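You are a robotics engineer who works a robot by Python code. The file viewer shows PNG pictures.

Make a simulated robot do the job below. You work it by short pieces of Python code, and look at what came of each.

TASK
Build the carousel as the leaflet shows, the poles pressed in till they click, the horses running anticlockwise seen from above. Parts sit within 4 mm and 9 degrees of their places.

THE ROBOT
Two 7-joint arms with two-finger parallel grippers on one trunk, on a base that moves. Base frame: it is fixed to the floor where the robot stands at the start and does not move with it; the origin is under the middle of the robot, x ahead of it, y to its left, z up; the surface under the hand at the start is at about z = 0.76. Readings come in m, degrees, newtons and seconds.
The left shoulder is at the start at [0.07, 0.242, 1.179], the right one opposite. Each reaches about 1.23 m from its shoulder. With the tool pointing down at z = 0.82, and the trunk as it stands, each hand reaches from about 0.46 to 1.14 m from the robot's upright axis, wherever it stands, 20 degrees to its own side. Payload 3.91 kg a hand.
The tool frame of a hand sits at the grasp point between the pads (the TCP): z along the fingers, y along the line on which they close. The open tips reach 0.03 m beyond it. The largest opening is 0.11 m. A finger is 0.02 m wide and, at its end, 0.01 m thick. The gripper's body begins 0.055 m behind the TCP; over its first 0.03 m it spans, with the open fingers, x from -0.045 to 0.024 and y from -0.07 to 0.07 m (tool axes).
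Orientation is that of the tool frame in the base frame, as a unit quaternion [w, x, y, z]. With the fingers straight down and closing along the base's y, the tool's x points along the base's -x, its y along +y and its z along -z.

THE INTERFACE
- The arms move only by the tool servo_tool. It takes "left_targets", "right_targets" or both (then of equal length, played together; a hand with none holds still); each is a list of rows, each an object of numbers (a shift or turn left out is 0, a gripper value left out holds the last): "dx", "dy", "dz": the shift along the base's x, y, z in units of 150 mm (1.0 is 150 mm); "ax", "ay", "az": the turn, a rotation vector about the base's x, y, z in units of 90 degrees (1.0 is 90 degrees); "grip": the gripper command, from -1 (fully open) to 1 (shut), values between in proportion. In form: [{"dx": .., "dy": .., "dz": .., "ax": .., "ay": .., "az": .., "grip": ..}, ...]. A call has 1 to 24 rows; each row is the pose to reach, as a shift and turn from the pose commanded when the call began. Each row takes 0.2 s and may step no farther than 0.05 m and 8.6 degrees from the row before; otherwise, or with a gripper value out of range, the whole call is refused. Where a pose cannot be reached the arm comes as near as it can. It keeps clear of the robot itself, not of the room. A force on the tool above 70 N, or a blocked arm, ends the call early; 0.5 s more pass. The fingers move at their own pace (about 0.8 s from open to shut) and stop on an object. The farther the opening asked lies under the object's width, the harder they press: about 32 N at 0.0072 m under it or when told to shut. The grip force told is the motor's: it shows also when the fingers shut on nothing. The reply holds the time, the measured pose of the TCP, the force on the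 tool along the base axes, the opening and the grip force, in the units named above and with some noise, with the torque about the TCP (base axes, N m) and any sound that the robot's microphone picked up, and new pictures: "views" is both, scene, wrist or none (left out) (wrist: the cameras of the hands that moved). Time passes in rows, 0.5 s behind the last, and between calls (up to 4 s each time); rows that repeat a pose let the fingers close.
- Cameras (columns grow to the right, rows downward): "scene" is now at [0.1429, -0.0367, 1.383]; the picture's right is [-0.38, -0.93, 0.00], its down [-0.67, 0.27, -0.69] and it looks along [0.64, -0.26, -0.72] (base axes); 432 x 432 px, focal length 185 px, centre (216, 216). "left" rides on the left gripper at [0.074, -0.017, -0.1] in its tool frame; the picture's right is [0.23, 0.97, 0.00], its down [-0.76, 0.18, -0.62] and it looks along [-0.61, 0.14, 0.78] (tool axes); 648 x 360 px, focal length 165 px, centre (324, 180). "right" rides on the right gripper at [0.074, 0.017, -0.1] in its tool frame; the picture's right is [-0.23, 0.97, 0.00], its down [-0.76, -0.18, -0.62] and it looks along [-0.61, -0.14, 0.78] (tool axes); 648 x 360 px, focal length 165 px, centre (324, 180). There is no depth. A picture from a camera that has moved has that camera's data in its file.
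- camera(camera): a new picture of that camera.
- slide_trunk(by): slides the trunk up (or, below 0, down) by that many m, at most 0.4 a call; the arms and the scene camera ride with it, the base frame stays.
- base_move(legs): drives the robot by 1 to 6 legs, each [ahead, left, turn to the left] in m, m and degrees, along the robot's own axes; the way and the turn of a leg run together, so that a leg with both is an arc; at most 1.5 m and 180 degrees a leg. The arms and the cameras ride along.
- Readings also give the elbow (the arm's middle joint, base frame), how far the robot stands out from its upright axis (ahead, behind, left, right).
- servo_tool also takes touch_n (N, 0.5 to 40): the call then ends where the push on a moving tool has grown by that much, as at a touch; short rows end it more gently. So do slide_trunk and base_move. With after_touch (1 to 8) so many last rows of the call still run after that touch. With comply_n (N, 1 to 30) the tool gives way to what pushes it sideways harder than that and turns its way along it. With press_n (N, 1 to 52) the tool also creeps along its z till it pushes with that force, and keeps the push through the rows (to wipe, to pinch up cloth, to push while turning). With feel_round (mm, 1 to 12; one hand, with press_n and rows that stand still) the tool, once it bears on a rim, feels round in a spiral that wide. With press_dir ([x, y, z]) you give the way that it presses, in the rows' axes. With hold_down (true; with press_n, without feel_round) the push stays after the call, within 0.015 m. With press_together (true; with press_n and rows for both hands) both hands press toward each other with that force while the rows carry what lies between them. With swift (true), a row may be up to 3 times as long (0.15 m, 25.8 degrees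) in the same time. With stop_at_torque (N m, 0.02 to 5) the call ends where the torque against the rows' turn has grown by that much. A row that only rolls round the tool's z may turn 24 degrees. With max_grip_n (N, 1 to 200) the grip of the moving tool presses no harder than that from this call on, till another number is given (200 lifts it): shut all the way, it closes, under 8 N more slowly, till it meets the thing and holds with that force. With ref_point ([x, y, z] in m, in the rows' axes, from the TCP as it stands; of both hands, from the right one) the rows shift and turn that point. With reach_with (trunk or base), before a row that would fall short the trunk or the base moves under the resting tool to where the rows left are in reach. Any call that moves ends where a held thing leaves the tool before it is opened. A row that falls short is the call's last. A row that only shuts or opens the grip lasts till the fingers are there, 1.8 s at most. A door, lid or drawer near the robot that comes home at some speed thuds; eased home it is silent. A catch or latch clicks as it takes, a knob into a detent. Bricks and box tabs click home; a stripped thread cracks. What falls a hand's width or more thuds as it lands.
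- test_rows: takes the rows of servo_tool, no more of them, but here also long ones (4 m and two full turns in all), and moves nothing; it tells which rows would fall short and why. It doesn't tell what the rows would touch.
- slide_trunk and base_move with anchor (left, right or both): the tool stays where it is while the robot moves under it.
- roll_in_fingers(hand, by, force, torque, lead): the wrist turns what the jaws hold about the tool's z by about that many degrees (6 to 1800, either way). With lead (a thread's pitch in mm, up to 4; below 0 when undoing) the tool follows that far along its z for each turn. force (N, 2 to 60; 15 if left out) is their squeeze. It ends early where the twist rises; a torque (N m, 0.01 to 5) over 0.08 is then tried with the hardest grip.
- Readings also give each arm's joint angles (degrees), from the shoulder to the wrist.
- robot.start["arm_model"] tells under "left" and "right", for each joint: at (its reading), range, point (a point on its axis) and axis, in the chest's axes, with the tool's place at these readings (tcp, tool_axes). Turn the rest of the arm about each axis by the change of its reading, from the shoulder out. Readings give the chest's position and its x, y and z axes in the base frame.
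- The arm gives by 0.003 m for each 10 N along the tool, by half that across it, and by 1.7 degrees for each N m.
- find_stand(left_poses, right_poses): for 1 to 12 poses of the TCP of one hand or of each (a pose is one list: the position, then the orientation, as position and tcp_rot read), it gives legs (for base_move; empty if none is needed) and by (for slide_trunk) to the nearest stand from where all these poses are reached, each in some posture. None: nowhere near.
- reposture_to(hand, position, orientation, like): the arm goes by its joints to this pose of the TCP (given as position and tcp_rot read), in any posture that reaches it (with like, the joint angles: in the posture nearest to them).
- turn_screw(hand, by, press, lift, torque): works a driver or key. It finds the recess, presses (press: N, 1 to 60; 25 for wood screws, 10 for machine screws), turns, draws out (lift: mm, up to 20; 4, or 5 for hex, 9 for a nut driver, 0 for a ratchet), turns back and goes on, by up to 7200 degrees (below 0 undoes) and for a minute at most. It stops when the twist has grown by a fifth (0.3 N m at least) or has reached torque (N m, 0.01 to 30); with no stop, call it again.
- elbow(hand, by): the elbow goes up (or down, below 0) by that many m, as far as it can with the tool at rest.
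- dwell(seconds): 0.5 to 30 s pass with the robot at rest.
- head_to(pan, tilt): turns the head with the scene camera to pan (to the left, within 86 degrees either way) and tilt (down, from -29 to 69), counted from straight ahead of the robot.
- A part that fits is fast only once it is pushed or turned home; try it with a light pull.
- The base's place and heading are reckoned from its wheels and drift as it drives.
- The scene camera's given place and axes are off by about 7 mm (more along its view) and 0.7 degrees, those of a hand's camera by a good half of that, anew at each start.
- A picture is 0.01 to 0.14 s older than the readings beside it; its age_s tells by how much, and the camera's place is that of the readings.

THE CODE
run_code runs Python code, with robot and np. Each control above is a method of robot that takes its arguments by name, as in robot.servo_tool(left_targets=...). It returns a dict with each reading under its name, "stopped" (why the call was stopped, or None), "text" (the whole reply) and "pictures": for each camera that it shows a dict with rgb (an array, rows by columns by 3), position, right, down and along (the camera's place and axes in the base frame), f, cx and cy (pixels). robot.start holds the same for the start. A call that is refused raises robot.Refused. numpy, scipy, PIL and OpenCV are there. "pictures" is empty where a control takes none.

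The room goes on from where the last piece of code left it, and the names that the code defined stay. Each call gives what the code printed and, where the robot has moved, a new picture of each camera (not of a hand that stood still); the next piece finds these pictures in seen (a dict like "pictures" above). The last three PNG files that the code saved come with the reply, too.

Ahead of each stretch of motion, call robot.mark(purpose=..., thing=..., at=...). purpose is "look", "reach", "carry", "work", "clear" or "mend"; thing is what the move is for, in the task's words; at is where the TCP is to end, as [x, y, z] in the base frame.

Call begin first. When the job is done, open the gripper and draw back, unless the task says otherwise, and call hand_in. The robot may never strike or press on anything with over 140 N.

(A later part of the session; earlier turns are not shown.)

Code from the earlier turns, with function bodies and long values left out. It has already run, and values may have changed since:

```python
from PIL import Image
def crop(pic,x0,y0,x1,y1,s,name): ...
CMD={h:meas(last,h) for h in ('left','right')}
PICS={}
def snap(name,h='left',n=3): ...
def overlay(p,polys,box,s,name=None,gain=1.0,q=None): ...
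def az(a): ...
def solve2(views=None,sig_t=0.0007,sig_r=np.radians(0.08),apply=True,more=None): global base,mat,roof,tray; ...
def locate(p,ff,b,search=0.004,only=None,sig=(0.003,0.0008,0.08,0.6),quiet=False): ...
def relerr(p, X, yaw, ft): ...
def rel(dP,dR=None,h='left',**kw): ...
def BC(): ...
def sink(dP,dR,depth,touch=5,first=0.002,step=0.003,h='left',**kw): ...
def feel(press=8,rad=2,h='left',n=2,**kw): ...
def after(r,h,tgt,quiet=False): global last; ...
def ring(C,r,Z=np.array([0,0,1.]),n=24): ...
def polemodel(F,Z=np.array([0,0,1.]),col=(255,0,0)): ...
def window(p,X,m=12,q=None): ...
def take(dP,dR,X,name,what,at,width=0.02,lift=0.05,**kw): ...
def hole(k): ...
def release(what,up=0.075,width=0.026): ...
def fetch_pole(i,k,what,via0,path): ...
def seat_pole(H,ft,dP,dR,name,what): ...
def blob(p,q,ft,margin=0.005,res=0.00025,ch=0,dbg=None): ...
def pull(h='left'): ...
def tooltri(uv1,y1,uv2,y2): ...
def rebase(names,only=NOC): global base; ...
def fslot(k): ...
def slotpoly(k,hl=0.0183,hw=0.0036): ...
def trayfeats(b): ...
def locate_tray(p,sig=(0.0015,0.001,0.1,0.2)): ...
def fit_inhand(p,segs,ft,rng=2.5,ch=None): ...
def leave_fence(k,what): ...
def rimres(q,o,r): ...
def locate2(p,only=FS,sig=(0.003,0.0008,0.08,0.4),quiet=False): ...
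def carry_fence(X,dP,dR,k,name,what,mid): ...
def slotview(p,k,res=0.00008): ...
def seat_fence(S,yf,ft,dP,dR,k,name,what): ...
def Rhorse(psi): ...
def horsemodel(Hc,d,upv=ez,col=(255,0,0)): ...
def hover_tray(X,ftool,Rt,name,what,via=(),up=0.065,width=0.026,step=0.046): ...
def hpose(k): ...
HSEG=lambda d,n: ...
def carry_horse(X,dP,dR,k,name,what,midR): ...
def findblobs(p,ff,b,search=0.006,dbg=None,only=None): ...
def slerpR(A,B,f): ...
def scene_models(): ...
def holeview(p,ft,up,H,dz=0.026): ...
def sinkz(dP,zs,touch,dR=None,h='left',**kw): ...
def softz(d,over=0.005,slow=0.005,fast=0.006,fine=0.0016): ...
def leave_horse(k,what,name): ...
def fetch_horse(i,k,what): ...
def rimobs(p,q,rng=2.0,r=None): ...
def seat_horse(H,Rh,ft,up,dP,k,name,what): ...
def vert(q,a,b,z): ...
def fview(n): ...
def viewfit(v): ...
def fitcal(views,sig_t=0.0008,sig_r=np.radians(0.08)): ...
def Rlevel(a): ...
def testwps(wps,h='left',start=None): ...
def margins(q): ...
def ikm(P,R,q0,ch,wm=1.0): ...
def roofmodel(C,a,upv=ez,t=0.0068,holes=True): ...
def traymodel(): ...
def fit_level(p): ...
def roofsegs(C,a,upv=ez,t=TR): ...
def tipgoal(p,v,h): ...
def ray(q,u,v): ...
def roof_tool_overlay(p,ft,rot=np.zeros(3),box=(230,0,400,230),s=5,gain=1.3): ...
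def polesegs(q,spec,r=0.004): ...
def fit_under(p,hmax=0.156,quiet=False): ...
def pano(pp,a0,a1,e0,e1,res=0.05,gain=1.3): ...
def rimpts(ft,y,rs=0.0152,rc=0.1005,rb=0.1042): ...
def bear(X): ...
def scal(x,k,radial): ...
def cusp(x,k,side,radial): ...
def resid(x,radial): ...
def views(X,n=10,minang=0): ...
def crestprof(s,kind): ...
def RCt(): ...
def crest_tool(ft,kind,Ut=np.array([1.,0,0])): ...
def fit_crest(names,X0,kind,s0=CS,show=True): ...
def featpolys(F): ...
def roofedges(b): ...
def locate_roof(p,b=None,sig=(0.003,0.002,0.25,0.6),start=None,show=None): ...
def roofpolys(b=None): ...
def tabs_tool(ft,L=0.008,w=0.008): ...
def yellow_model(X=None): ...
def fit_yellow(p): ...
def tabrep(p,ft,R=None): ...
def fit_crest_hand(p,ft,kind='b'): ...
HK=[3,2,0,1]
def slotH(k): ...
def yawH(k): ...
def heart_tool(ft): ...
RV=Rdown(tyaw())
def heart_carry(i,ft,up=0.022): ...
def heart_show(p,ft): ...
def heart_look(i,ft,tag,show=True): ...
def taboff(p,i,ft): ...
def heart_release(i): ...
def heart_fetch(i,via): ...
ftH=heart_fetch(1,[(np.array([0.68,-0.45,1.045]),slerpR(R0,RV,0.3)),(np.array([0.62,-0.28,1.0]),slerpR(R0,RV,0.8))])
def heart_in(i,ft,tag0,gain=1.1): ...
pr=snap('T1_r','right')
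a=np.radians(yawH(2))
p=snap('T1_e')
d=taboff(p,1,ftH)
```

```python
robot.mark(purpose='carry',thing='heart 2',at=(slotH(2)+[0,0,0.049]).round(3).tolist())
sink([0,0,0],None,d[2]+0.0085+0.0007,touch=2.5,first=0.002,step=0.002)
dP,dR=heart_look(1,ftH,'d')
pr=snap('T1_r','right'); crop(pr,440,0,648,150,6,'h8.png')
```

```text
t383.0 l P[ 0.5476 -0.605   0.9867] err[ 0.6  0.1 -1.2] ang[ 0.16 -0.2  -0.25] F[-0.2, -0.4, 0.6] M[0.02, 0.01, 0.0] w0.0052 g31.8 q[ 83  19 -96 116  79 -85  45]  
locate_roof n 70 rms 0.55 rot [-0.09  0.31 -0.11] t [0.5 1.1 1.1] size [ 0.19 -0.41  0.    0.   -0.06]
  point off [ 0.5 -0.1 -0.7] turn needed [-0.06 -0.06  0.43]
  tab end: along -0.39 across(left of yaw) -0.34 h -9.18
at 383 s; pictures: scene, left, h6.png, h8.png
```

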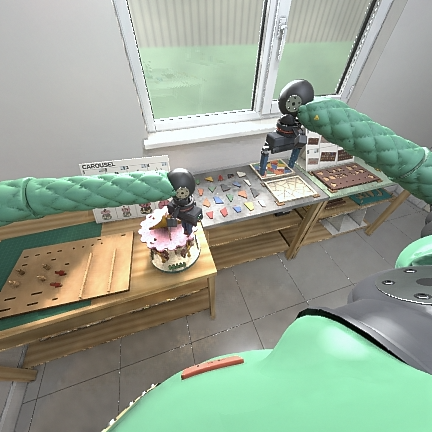

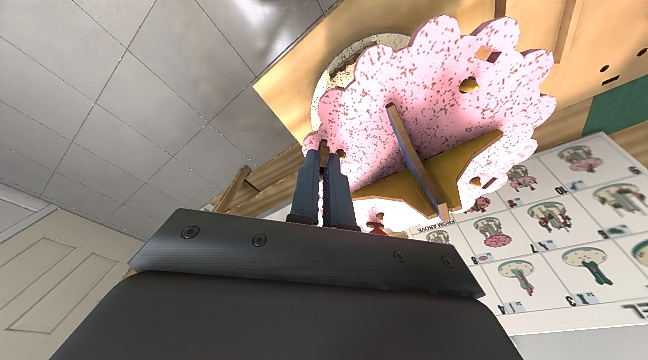

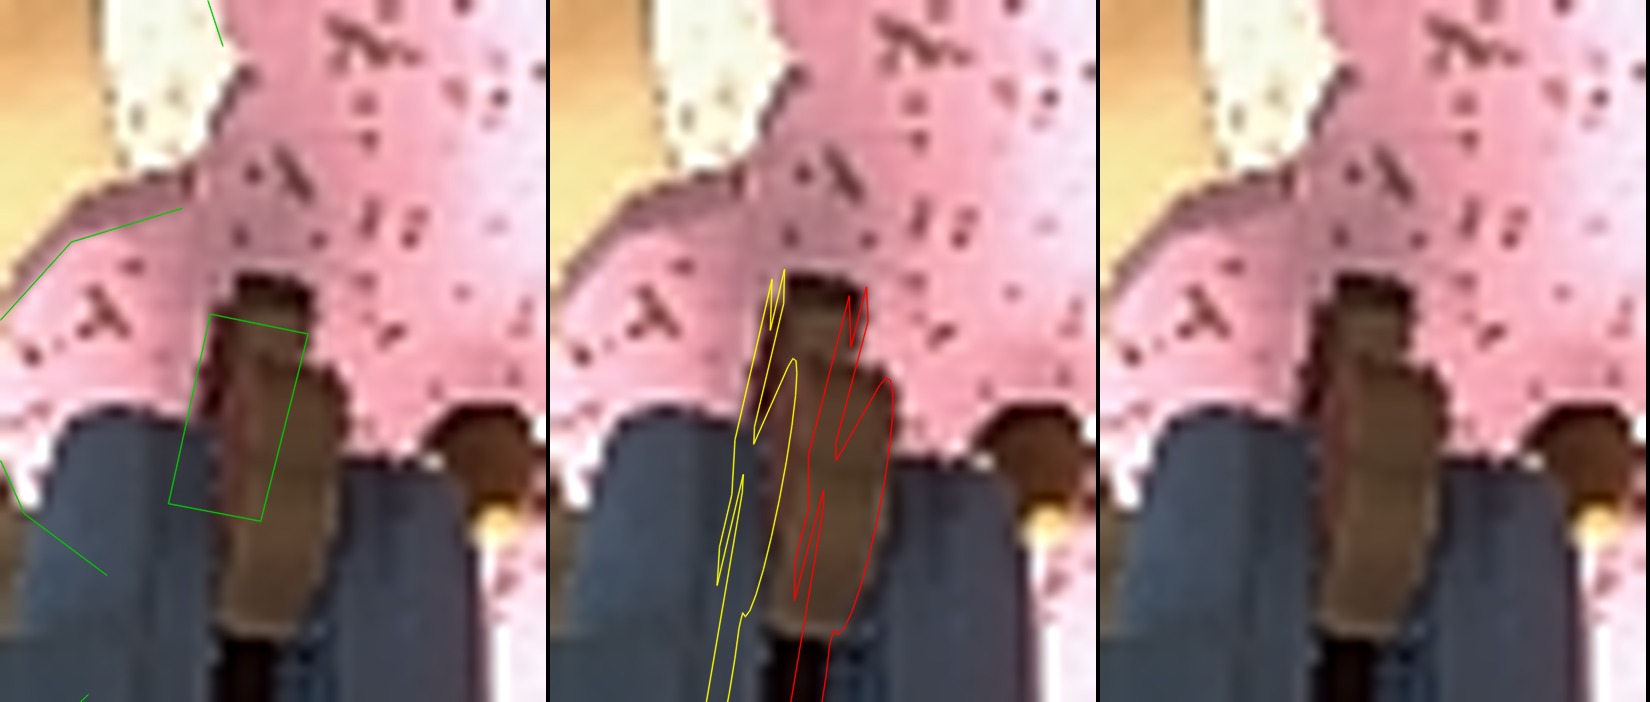

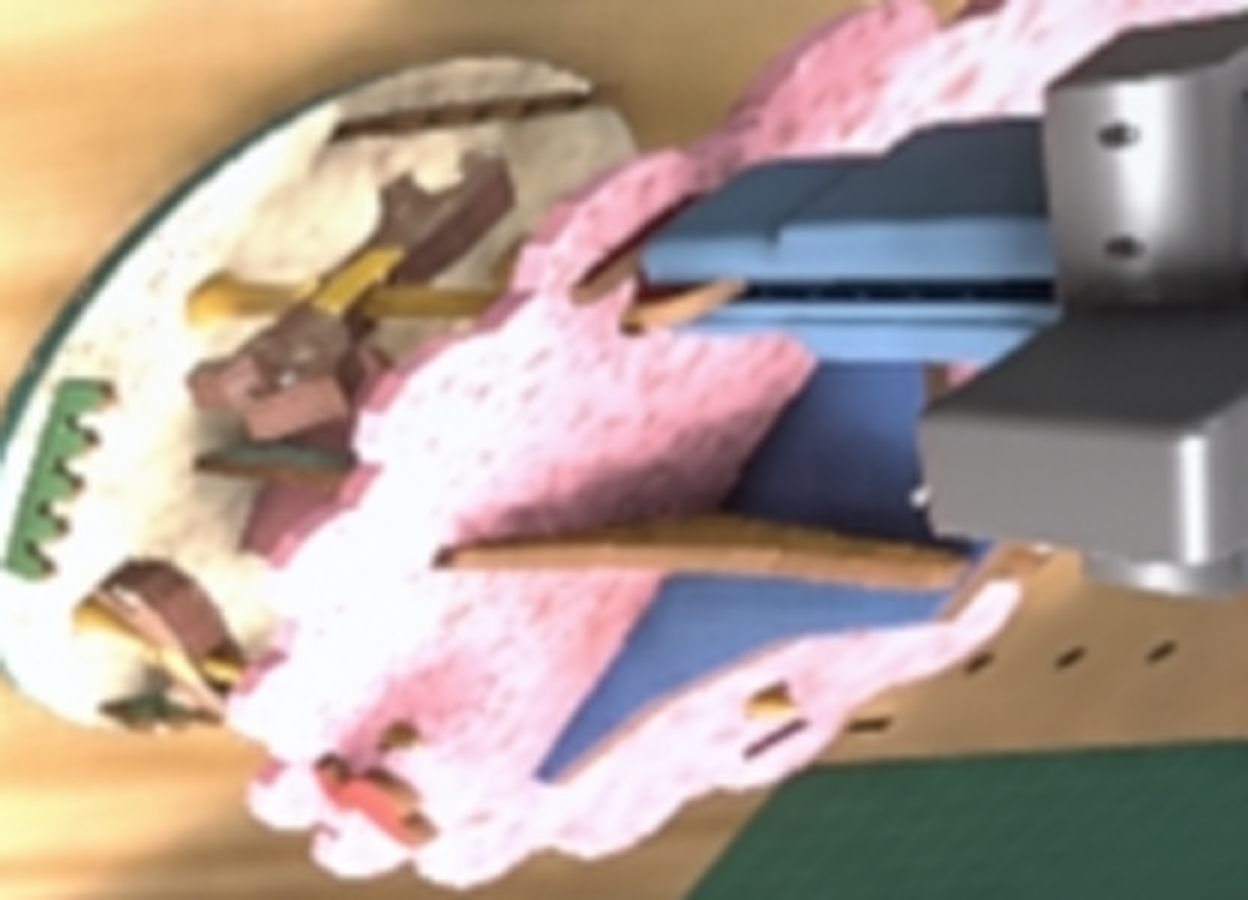

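```python
pz=heart_release(1); Image.fromarray(overlay(pz,[],(280,10,540,240),5)).save('h9.png')
P0,R0=CMD['left']
ftH=heart_fetch(2,[(np.array([0.555,-0.45,1.045]),slerpR(R0,RV,0.3)),(np.array([0.62,-0.28,1.0]),slerpR(R0,RV,0.8))])
ftH[1]=-0.00035
dP,dR=heart_carry(2,ftH)
```

```text
t383.8 l P[ 0.5476 -0.6048  0.9869] err[ 0.6  0.3 -1. ] ang[ 0.26 -0.25 -0.25] F[0.4, -1.3, -0.1] M[-0.02, 0.04, -0.04] w0.0133 g0.1 q[ 83  19 -96 116  80 -85  45]  
t385.5 l P[ 0.5475 -0.606   1.0271] err[ 0.5 -0.9 -0.8] ang[ 0.41 -0.2  -0.35] F[-0.7, -0.7, 0.1] M[-0.01, 0.03, 0.01] w0.0224 g0.1 q[ 85  19 -94 116  83 -87  45]  
t389.4 l P[ 0.6742 -0.0857  0.8764] err[-0.   0.9 -0.8] ang[0.01 0.16 0.01] F[-0.1, 0.2, -0.9] M[-0.01, 0.02, -0.01] w0.0224 g0.1 q[  79   64 -101  106   79  -71  -54]  
locate_tray 106 27 0 7 rms 0.86 rot [-0.04  0.04 -0.16] t [ 1.5  0.8 -0.6]
  point off [-0.   1.6 50.5] turn needed [ 0.04 -0.25  0.12]
t390.7 l P[ 0.6726 -0.0873  0.8261] err[-1.4  1.  -0.6] ang[-0.21  0.27 -0.11] F[1.3, -0.2, 0.4] M[-0.05, -0.02, 0.03] w0.0164 g0.1 q[  76   62 -103  104   76  -67  -54]  
t391.2 l P[ 0.6727 -0.0873  0.8258] err[-1.3  1.  -0.9] ang[-0.19  0.43 -0.11] F[-0.3, 0.2, 0.5] M[-0.01, 0.04, 0.01] w0.0055 g31.8 q[  76   62 -103  104   76  -67  -54]  
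locate_tray 60 23 0 5 rms 0.92 rot [ 0.04  0.08 -0.06] t [ 1.6 -0.6  1.5]
seated foot in tool [ 0.0012 -0.0006  0.0485] U [-1.0e+00  3.0e-04  1.8e-03] up [-1.8e-03 -7.0e-04 -1.0e+00]
t392.5 l P[ 0.6739 -0.0877  0.856 ] err[-0.1  0.6 -0.7] ang[-0.21  0.27 -0.11] F[-0.4, 0.3, 0.3] M[-0.02, 0.0, -0.02] w0.0055 g31.9 q[  78   63 -102  105   78  -69  -54]  
t395.5 l P[ 0.7015 -0.485   1.0076] err[ 1.2 -0.6 -1.1] ang[-0.1   0.05  0.11] F[0.2, 0.4, 0.4] M[-0.02, -0.02, -0.01] w0.0055 g32.1 q[ 86  30 -95 104  84 -84  23]  
locate_roof n 51 rms 0.58 rot [ 0.04  0.05 -0.23] t [ 0.5 -1.2 -1. ] size [-0.03 -0.28 -0.    0.   -0.19]
  point off [ 1.8 -0.8 20.8] turn needed [ 0.16 -0.25  0.06]
  tab end: along -1.68 across(left of yaw) -0.88 h 12.29
at 396 s; pictures: scene, left, h9.png, h6.png
```

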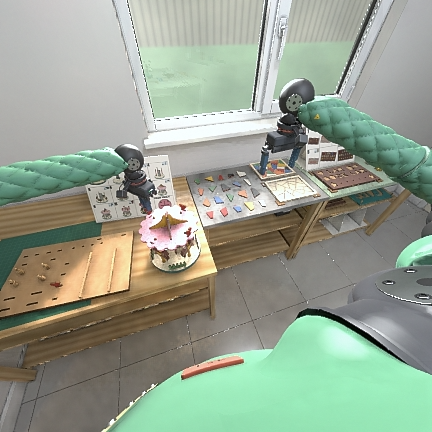

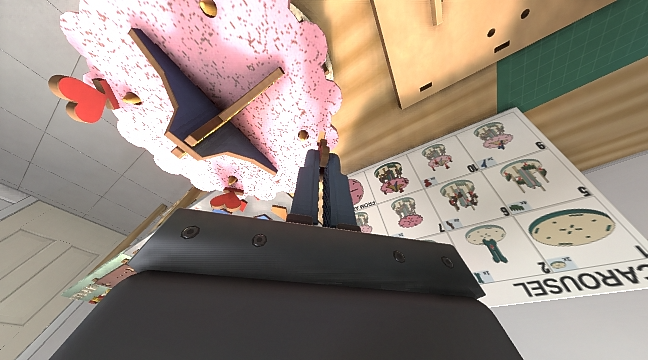

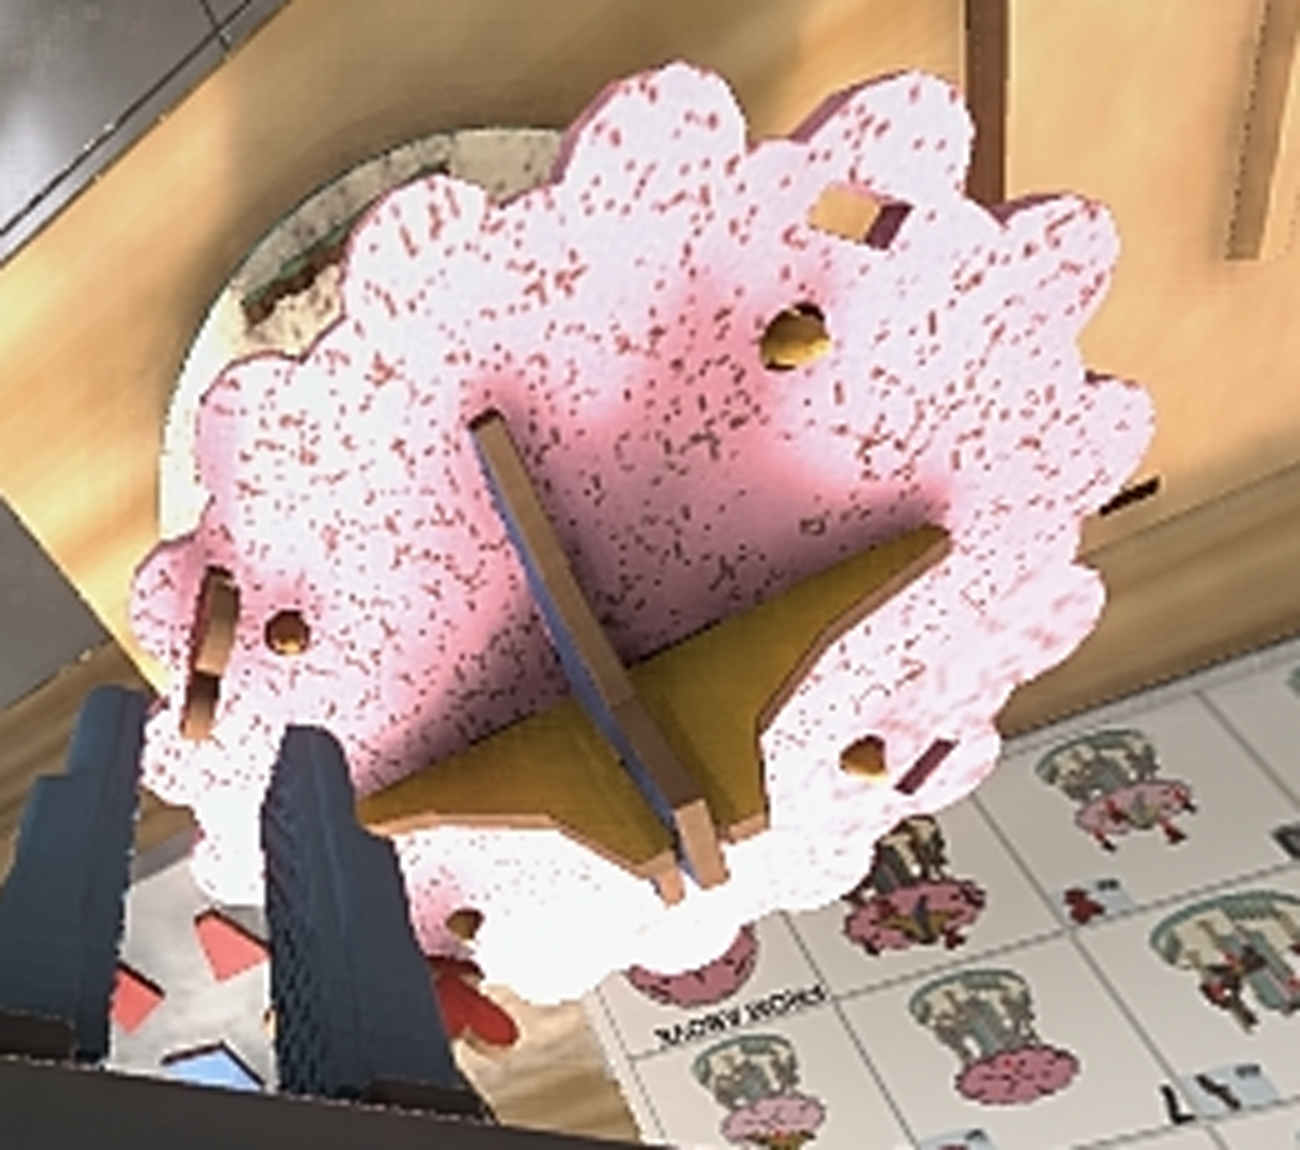

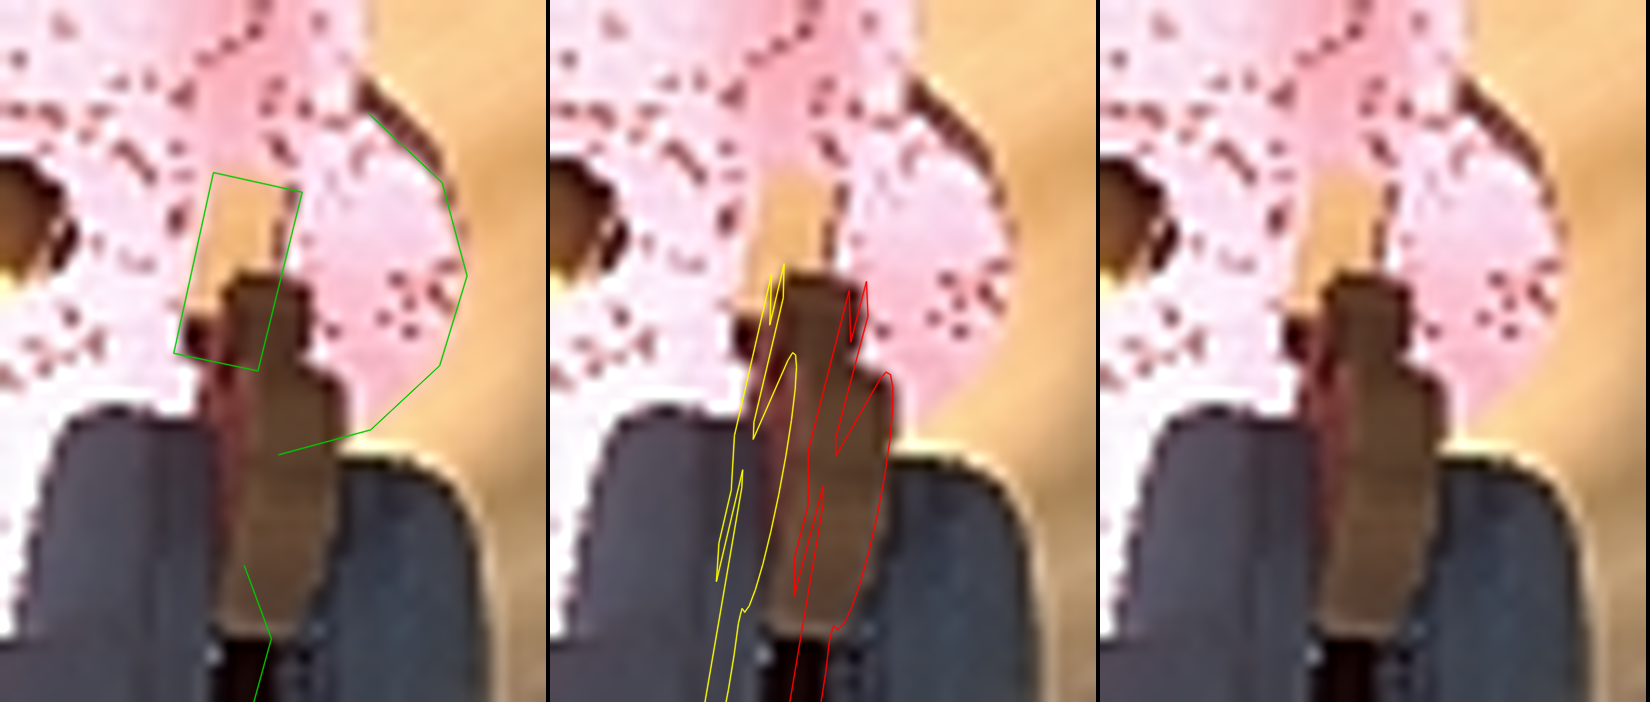

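```python
ftH[0]=0.0008; ftH[2]=0.0487
d=taboff(PICS['T2_a'],2,ftH)
sink(-d*0.85,None,d[2]-0.003,touch=2.5,first=0.002,step=0.003)
dP,dR=heart_look(2,ftH,'b')
```

```text
t396.7 l P[ 0.6983 -0.4838  0.9999] err[-0.4 -0.3  0.3] ang[0.05 0.1  0.11] F[0.8, 0.4, 0.3] M[-0.04, 0.02, 0.0] w0.0055 g32.1 q[ 85  30 -95 105  84 -84  24]  
locate_roof n 52 rms 0.61 rot [ 0.03  0.15 -0.06] t [ 0.2 -0.7 -1.5] size [-0.06  0.5   0.    0.   -0.25]
  point off [-1.  -0.6 11.1] turn needed [ 0.09 -0.26  0.05]
  tab end: along 0.20 across(left of yaw) 1.20 h 2.57
at 397 s; pictures: scene, left, h6.png
```

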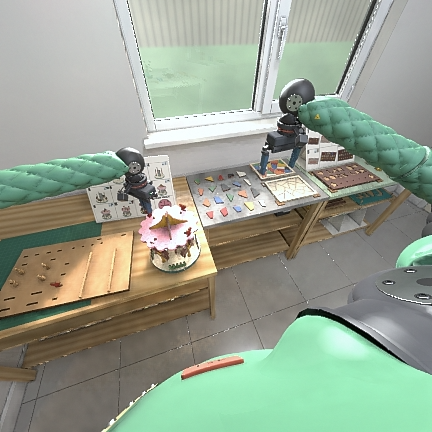

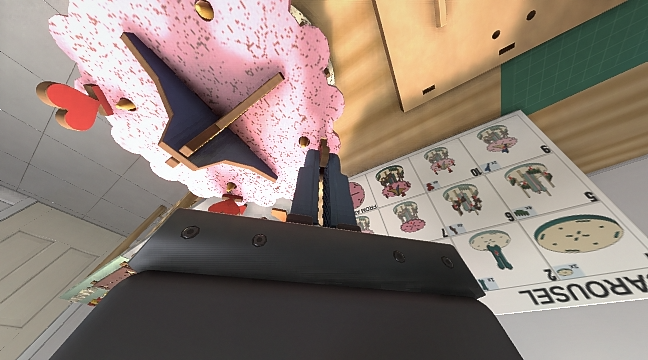

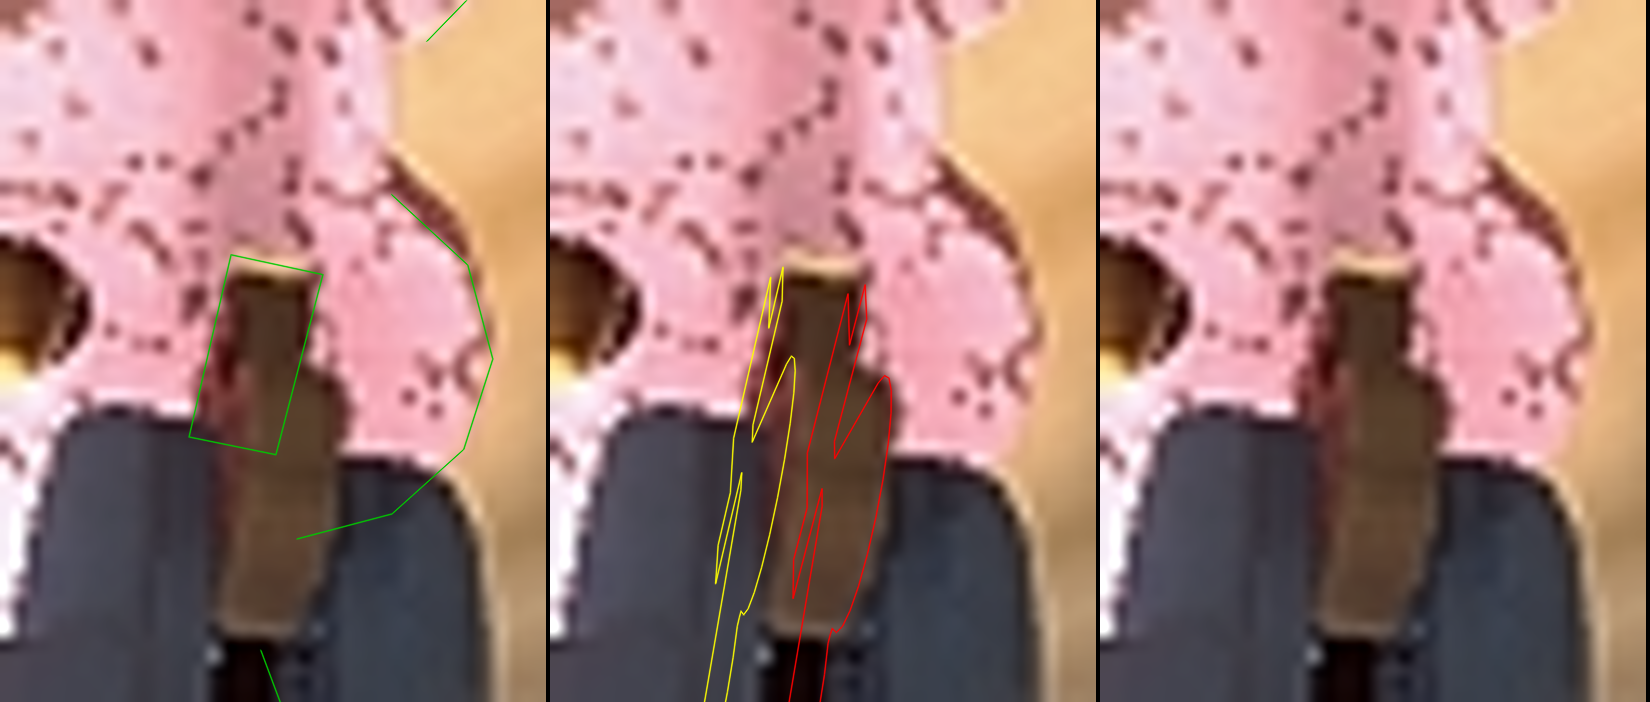

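```python
d=taboff(PICS['T2_b'],2,ftH)
sink(-d*1.0,None,d[2]-0.0011,touch=2.5,first=0.0005,step=0.001)
heart_look(2,ftH,'b2'); d=taboff(PICS['T2_b2'],2,ftH)
if np.linalg.norm(d[:2])<0.0006: ok=heart_in(2,ftH,'b2',gain=0.9)
```

```text
t397.5 l P[ 0.7008 -0.4829  0.9991] err[1.1 0.  1. ] ang[-0.1   0.05  0.11] F[-0.2, 0.0, -0.6] M[0.0, -0.04, 0.05] w0.0055 g32.3 q[ 85  30 -95 104  84 -83  23]  
locate_roof n 47 rms 0.7 rot [-0.01  0.14 -0.11] t [ 0.6 -0.9 -1.2] size [-0.08  0.    0.    0.   -0.29]
  point off [ 0.5  0.9 10.1] turn needed [ 0.09 -0.23  0.06]
  tab end: along 0.41 across(left of yaw) -0.86 h 1.59
at 398 s; pictures: scene, h6.png
```

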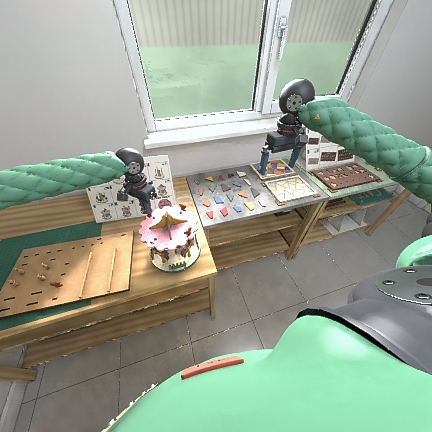

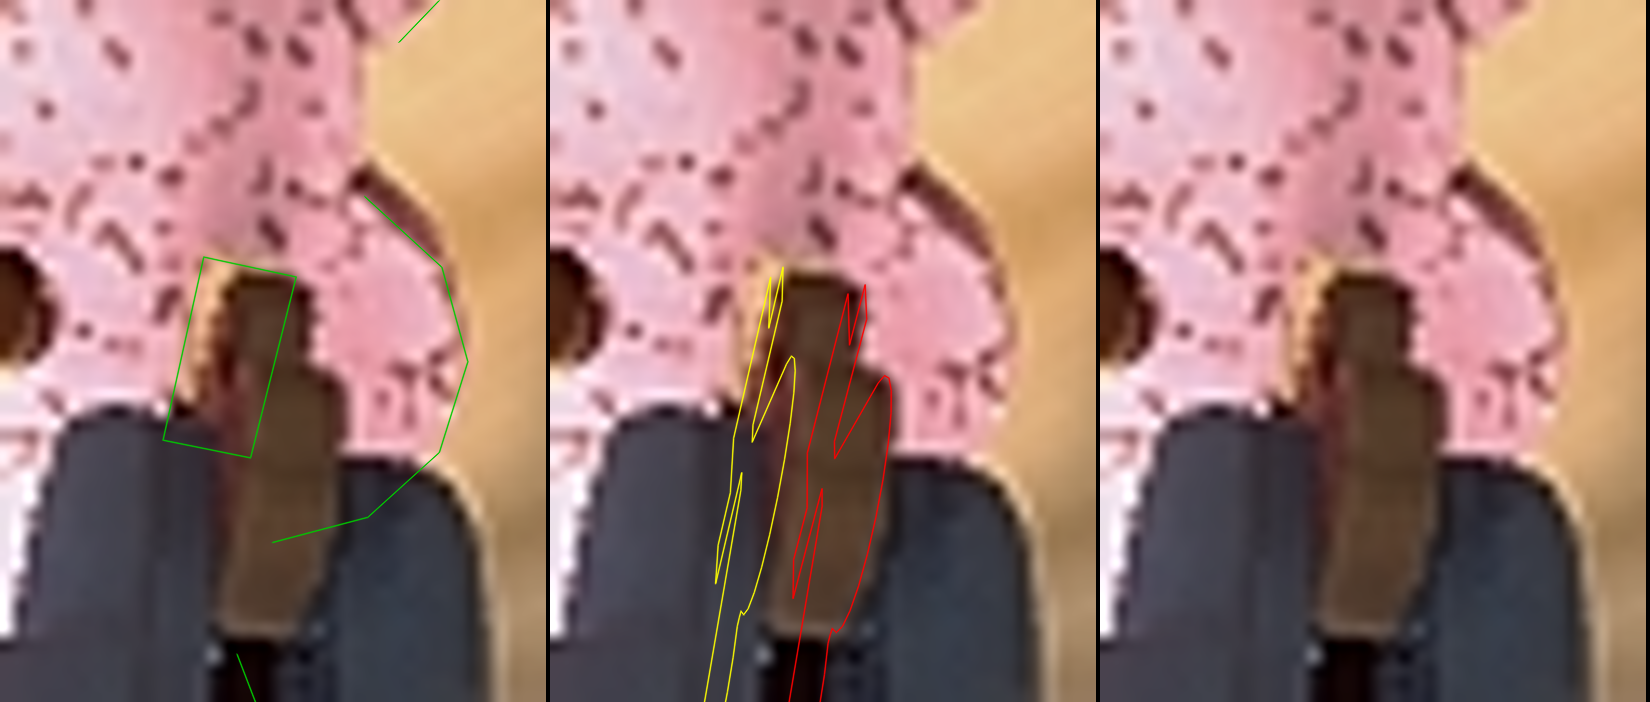

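```python
def heart_in(i,ft,tag0,gain=0.55):
    d=taboff(PICS['T%d_%s'%(i,tag0)],i,ft)
    r=sink(-d*gain,None,d[2]+0.003,touch=2.5,first=0.0003,step=0.0015)
    tag=tag0+'c'; p=snap('T%d_%s'%(i,tag)); locate_roof(p); e=p['extra']
    tilt=np.degrees(np.linalg.norm(e[:2]))
    if tilt>0.5: locate_roof(p,sig=(0.006,0.005,2.0,0.6),start=e)
    d=taboff(p,i,ft); a=np.radians(yawH(HK[i])); print('  along %.2f across %.2f h %.2f tilt %.2f'%(d@az(a)*1000,d@az(a+np.pi/2)*1000,d[2]*1000,tilt))
    if r['stopped'] or d[2]>-0.0014 or tilt>0.7: print('NOT IN'); heart_show(p,ft); return False
    sink([0,0,0],None,d[2]+0.0085+0.0003,touch=2.5,first=0.002,step=0.002)
    heart_look(i,ft,'d'); return True
ok=heart_in(2,ftH,'b2')
```

```text
t399.0 l P[ 0.6994 -0.4841  0.994 ] err[-0.1 -0.7  0.5] ang[-0.1   0.05  0.11] F[-0.1, 0.1, 0.5] M[0.0, 0.0, 0.0] w0.0055 g32.1 q[ 85  30 -95 104  83 -83  23]  
locate_roof n 48 rms 0.78 rot [ 0.12  0.01 -0.24] t [ 0.3 -1.6 -0.2] size [-0.09 -0.56  0.    0.   -0.42]
  along -0.10 across 0.27 h -2.71 tilt 0.12
t400.1 l P[ 0.6983 -0.4845  0.9873] err[-1.2 -1.1 -0.2] ang[-0.1   0.05  0.11] F[0.5, -0.1, -0.1] M[-0.02, -0.02, -0.02] w0.0055 g32.3 q[ 84  30 -95 104  83 -83  23]  
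locate_roof n 43 rms 0.47 rot [ 0.12  0.1  -0.31] t [ 0.9 -1.  -0.2] size [-0.01  0.    0.    0.   -0.2 ]
  point off [-0.3 -0.1 -0.2] turn needed [ 0.05 -0.19  0.33]
  tab end: along 0.05 across(left of yaw) 0.32 h -8.71
at 400 s; pictures: scene, left, h6.png
```

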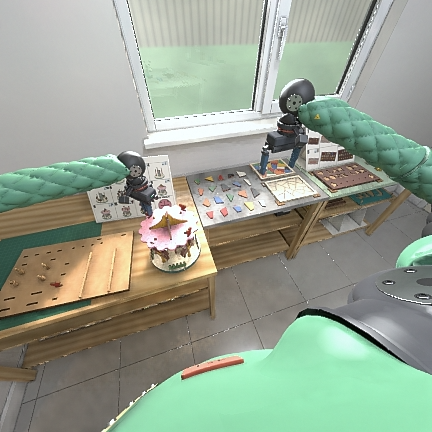

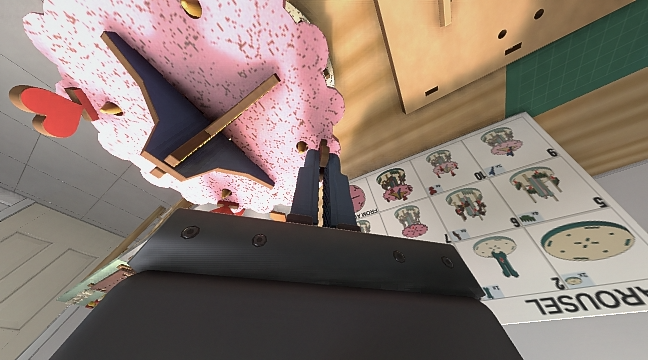

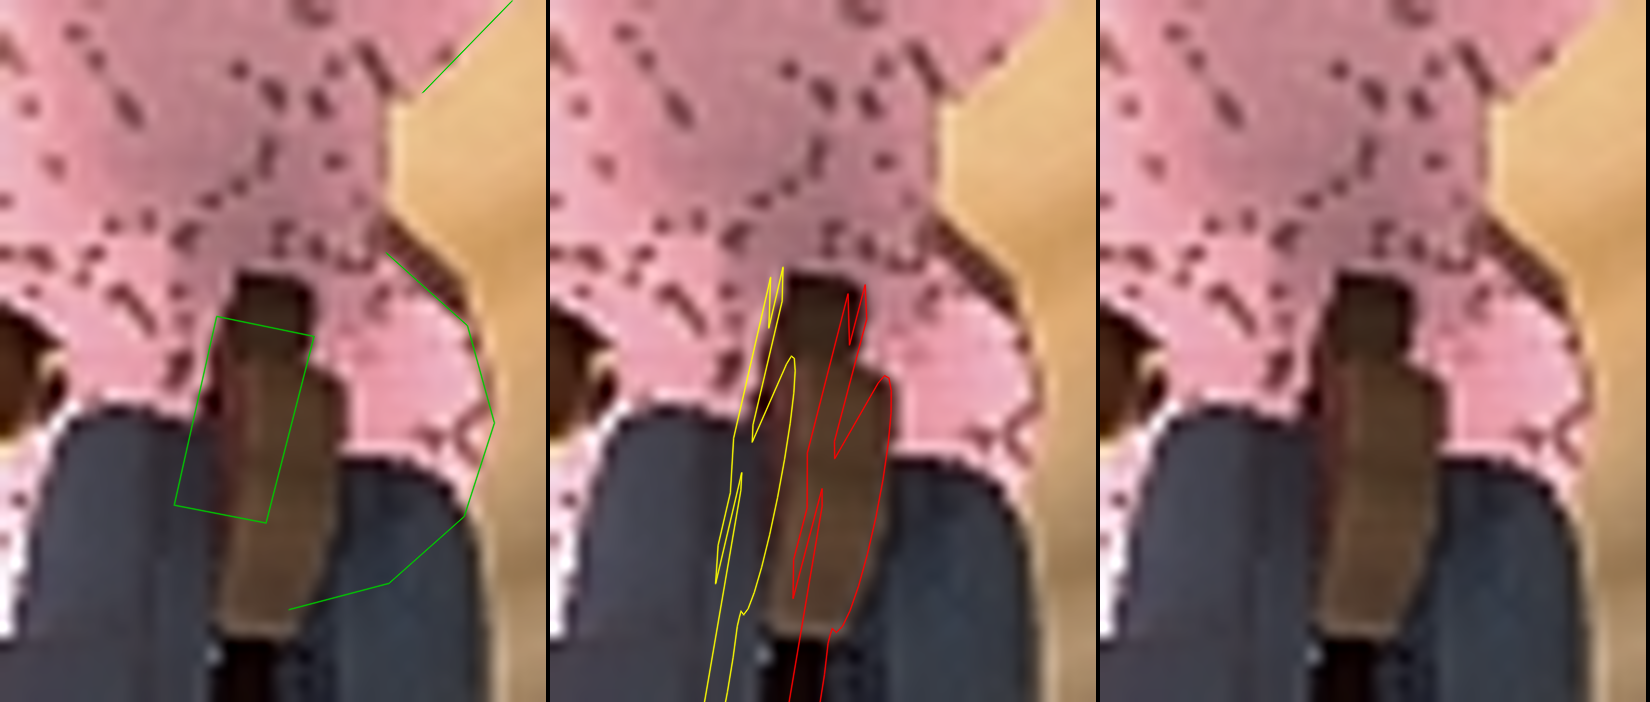

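```python
pz=heart_release(2); Image.fromarray(overlay(pz,[],(40,0,400,230),4)).save('h9.png')
P0,R0=CMD['left']
ftH=heart_fetch(3,[(np.array([0.68,-0.36,1.02]),slerpR(R0,RV,0.45))])
ftH[1]=-0.00035
dP,dR=heart_carry(3,ftH)
```

```text
t400.9 l P[ 0.6984 -0.4846  0.9859] err[-1.1 -1.2 -1.6] ang[0.05 0.1  0.11] F[-0.6, -1.2, -0.5] M[-0.01, -0.02, 0.01] w0.0133 g0.2 q[ 84  30 -95 104  83 -83  23]  
t402.7 l P[ 0.6996 -0.4832  1.0283] err[0.1 0.2 0.8] ang[0.15 0.31 0.11] F[0.1, 0.4, -0.9] M[-0.01, 0.01, -0.03] w0.0215 g0.0 q[ 86  30 -94 105  85 -85  24]  
t405.4 l P[ 0.6242 -0.0792  0.8764] err[-0.8 -0.5 -0.8] ang[-0.38  0.27 -0.07] F[-0.3, 0.1, -0.4] M[-0.02, -0.02, 0.01] w0.0215 g0.0 q[  79   68 -102  112   77  -71  -52]  
locate_tray 79 28 0 8 rms 0.95 rot [ 0.04  0.1  -0.14] t [ 1.9  1.1 -0. ]
  point off [ 1.   0.5 50.9] turn needed [ 0.29 -0.26  0.2 ]
t406.7 l P[ 0.6245 -0.0793  0.8264] err[0.7 0.1 0.1] ang[-0.16 -0.07 -0.27] F[0.2, -0.7, 0.0] M[-0.02, 0.04, 0.0] w0.0166 g0.1 q[  75   66 -104  110   74  -66  -52]  
t407.2 l P[ 0.6246 -0.0793  0.826 ] err[ 0.8  0.1 -0.3] ang[-0.31  0.1  -0.03] F[-0.4, 0.5, -0.4] M[-0.03, 0.02, 0.0] w0.0057 g32.0 q[  75   66 -104  110   74  -66  -51]  
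locate_tray 52 22 0 6 rms 1.02 rot [ 0.02  0.12 -0.14] t [1.1 0.9 1.1]
seated foot in tool [-0.     -0.0002  0.0486] U [-1.     -0.0024 -0.0016] up [ 0.0016  0.0025 -1.    ]
t408.3 l P[ 0.6257 -0.0791  0.8559] err[ 1.9  0.3 -0.4] ang[-0.31  0.1  -0.03] F[0.9, -0.6, 0.6] M[-0.04, -0.01, -0.01] w0.0052 g31.9 q[  77   67 -102  111   75  -69  -52]  
t411.3 l P[ 0.5615 -0.4668  1.0089] err[-2.   1.2  0.1] ang[-0.11 -0.04 -0.12] F[1.3, 0.5, -0.9] M[0.01, 0.0, -0.01] w0.0052 g31.8 q[ 87  35 -98 123  82 -83 -53]  
locate_roof n 65 rms 0.62 rot [ 0.09 -0.11 -0.36] t [1.4 0.1 0.2] size [ 0.06 -0.25  0.    0.   -0.07]
  point off [-1.   1.5 21.4] turn needed [-0.03  0.22  0.43]
  tab end: along 0.15 across(left of yaw) 1.75 h 12.93
at 411 s; pictures: scene, left, h9.png, h6.png
```

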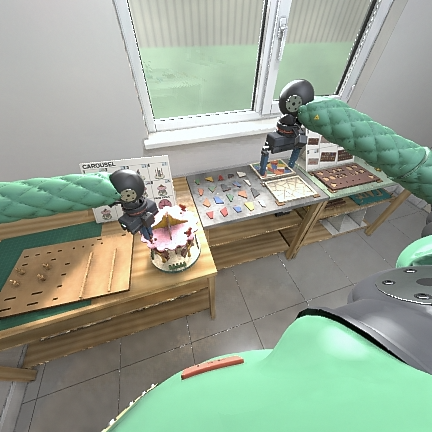

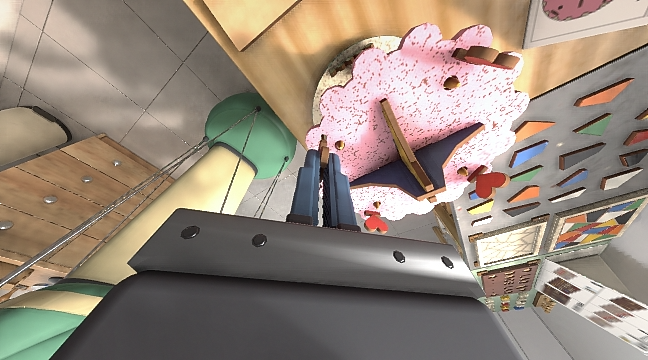

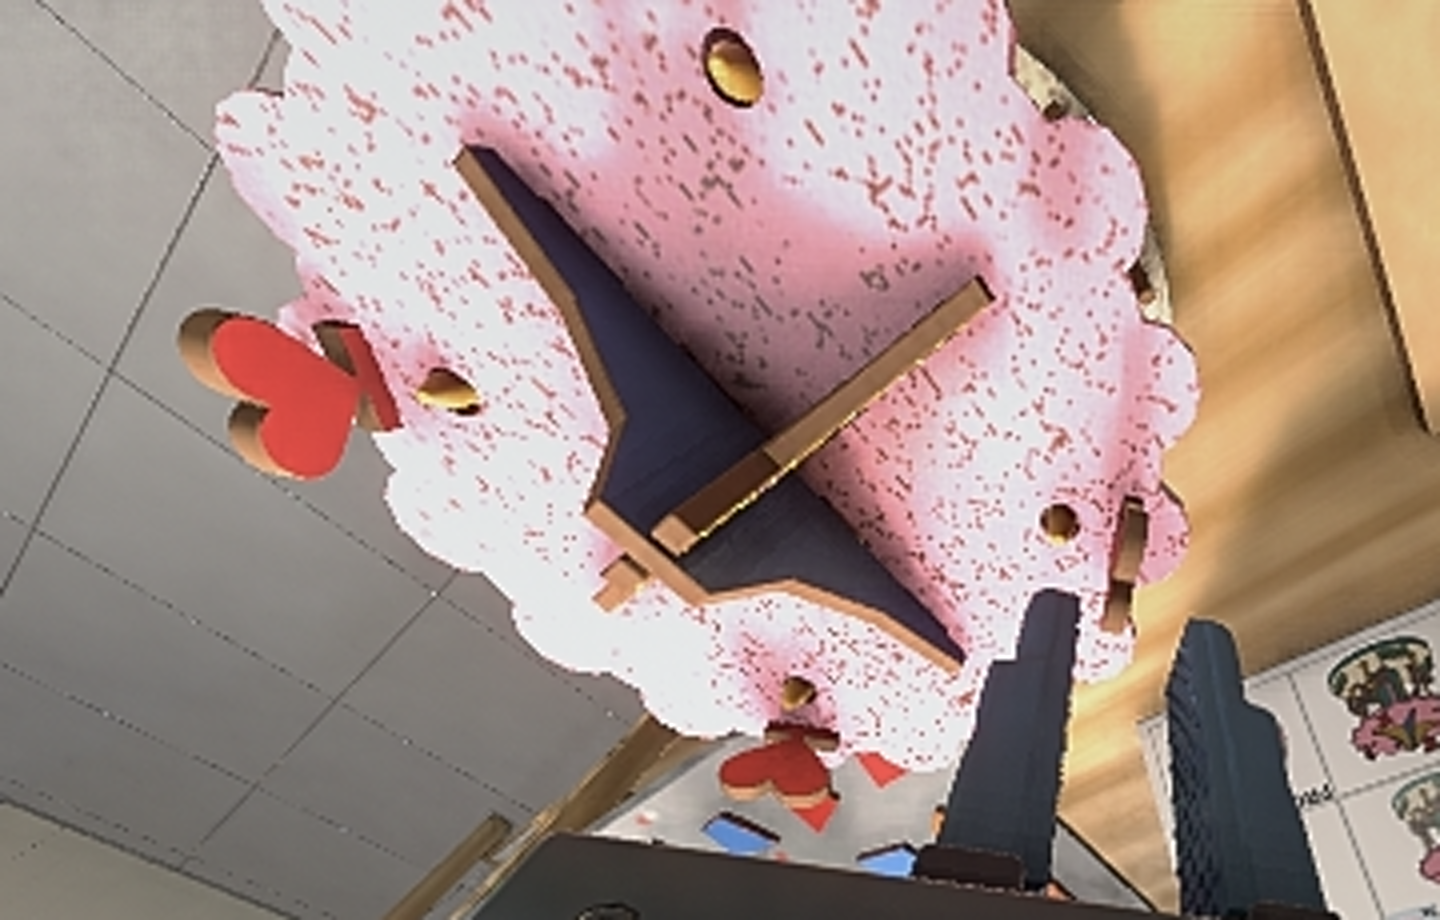

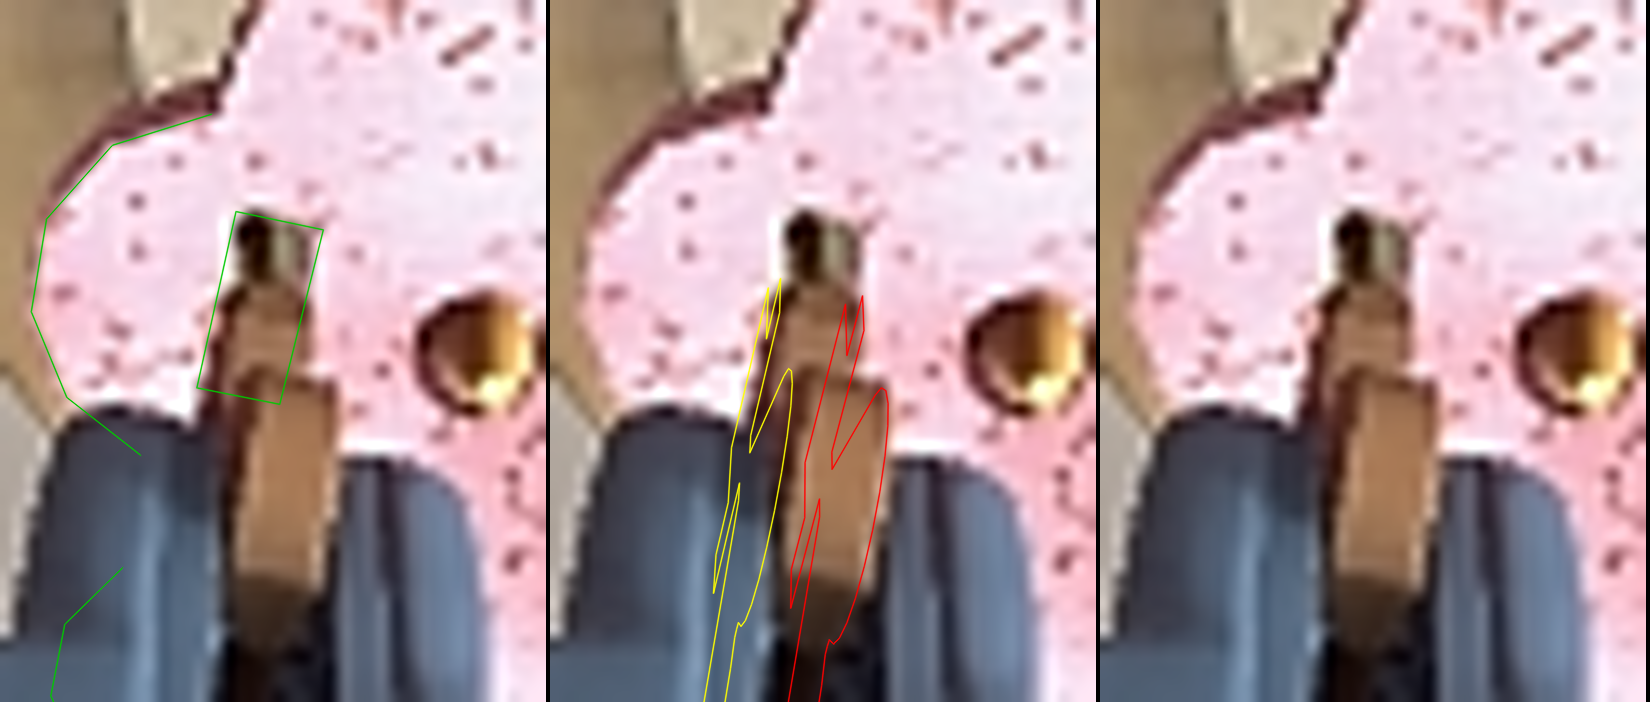

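```python
ftH[0]=-0.0002
d=taboff(PICS['T3_a'],3,ftH)
sink(-d*[0.3,0.55,0],None,d[2]-0.003,touch=2.5,first=0.002,step=0.003)
dP,dR=heart_look(3,ftH,'b')
```

```text
t412.6 l P[ 0.5623 -0.4692  0.999 ] err[-1.6 -0.4  0.2] ang[-0.11 -0.04 -0.12] F[0.1, -0.6, 0.4] M[0.0, 0.04, 0.06] w0.0052 g32.4 q[ 86  34 -98 123  81 -83 -53]  
locate_roof n 58 rms 0.65 rot [ 0.19 -0.09 -0.24] t [ 0.8 -0.5 -0.3] size [ 0.36 -0.15  0.    0.    0.21]
  point off [-0.5  0.3 11.5] turn needed [-0.07  0.22  0.38]
  tab end: along -0.20 across(left of yaw) 0.51 h 2.98
at 413 s; pictures: scene, left, h6.png
```

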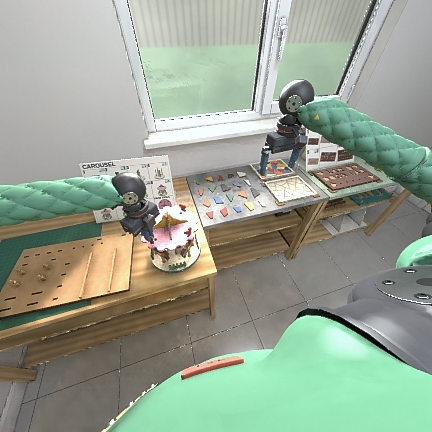

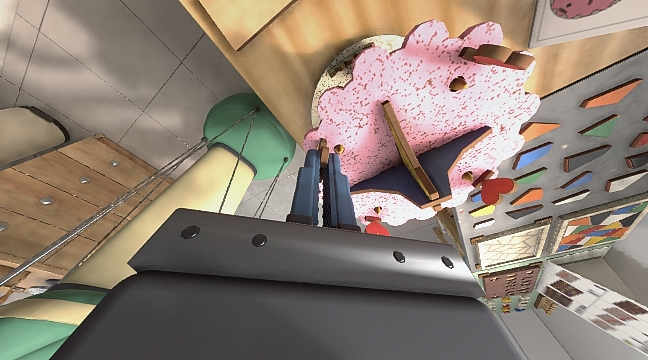

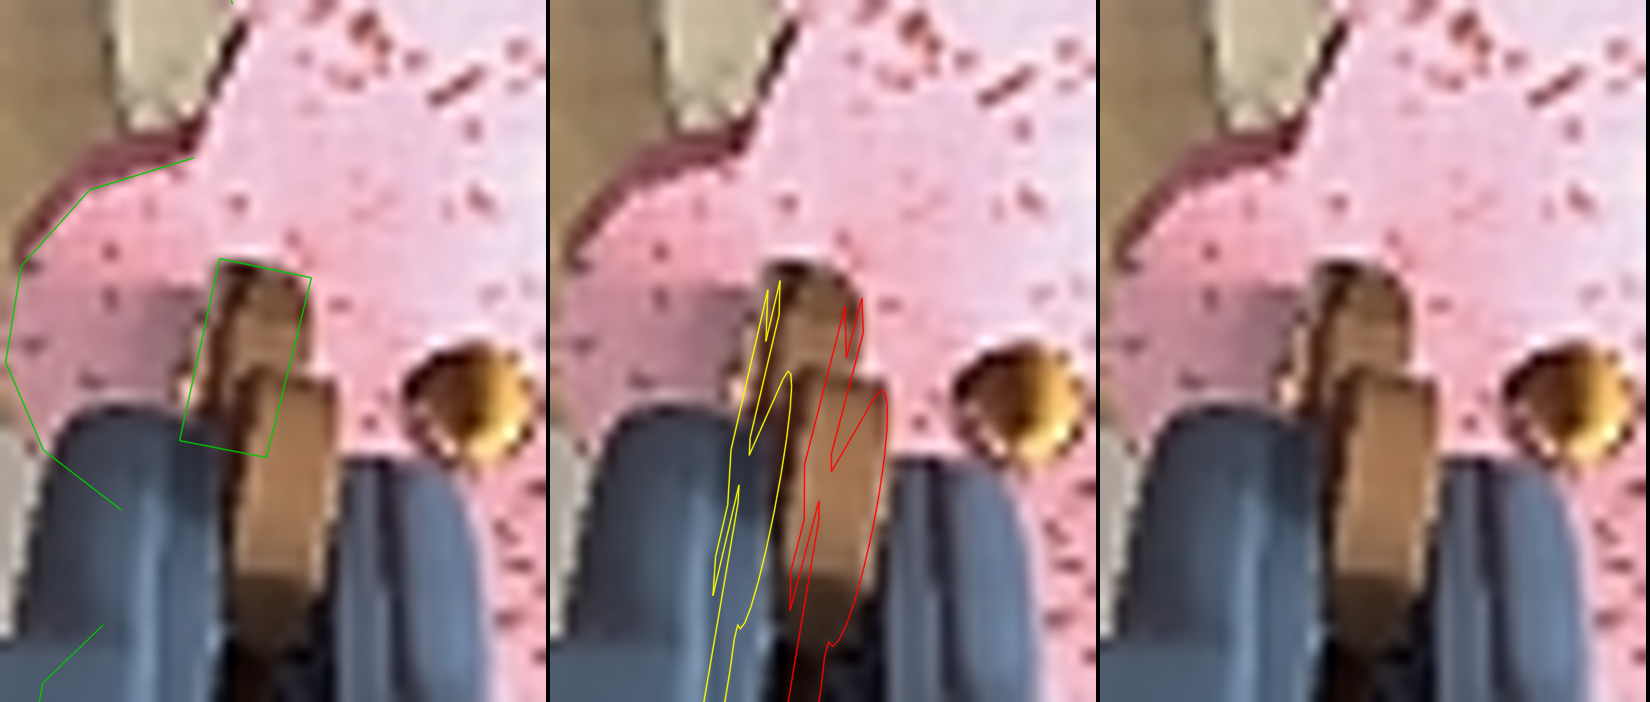

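```python
ok=heart_in(3,ftH,'b',gain=0.7)
```

```text
t413.9 l P[ 0.5631 -0.4696  0.9928] err[-1.1 -0.6 -0.1] ang[-0.07 -0.15 -0.12] F[0.0, 0.3, 1.1] M[0.02, 0.01, 0.0] w0.0052 g31.8 q[ 86  34 -99 122  80 -82 -53]  
locate_roof n 59 rms 1.02 rot [ 1.34  0.81 -0.54] t [ 4.2 -3.2  1.9] size [ 0.07 -0.3   0.    0.   -0.01]
locate_roof n 58 rms 0.54 rot [ 1.44  0.92 -0.53] t [ 4.5 -3.5  2.2] size [ 0.04 -0.21  0.    0.   -0.09]
  along -0.28 across -0.53 h -0.28 tilt 1.57
NOT IN
at 414 s; pictures: scene, left, h6.png
```

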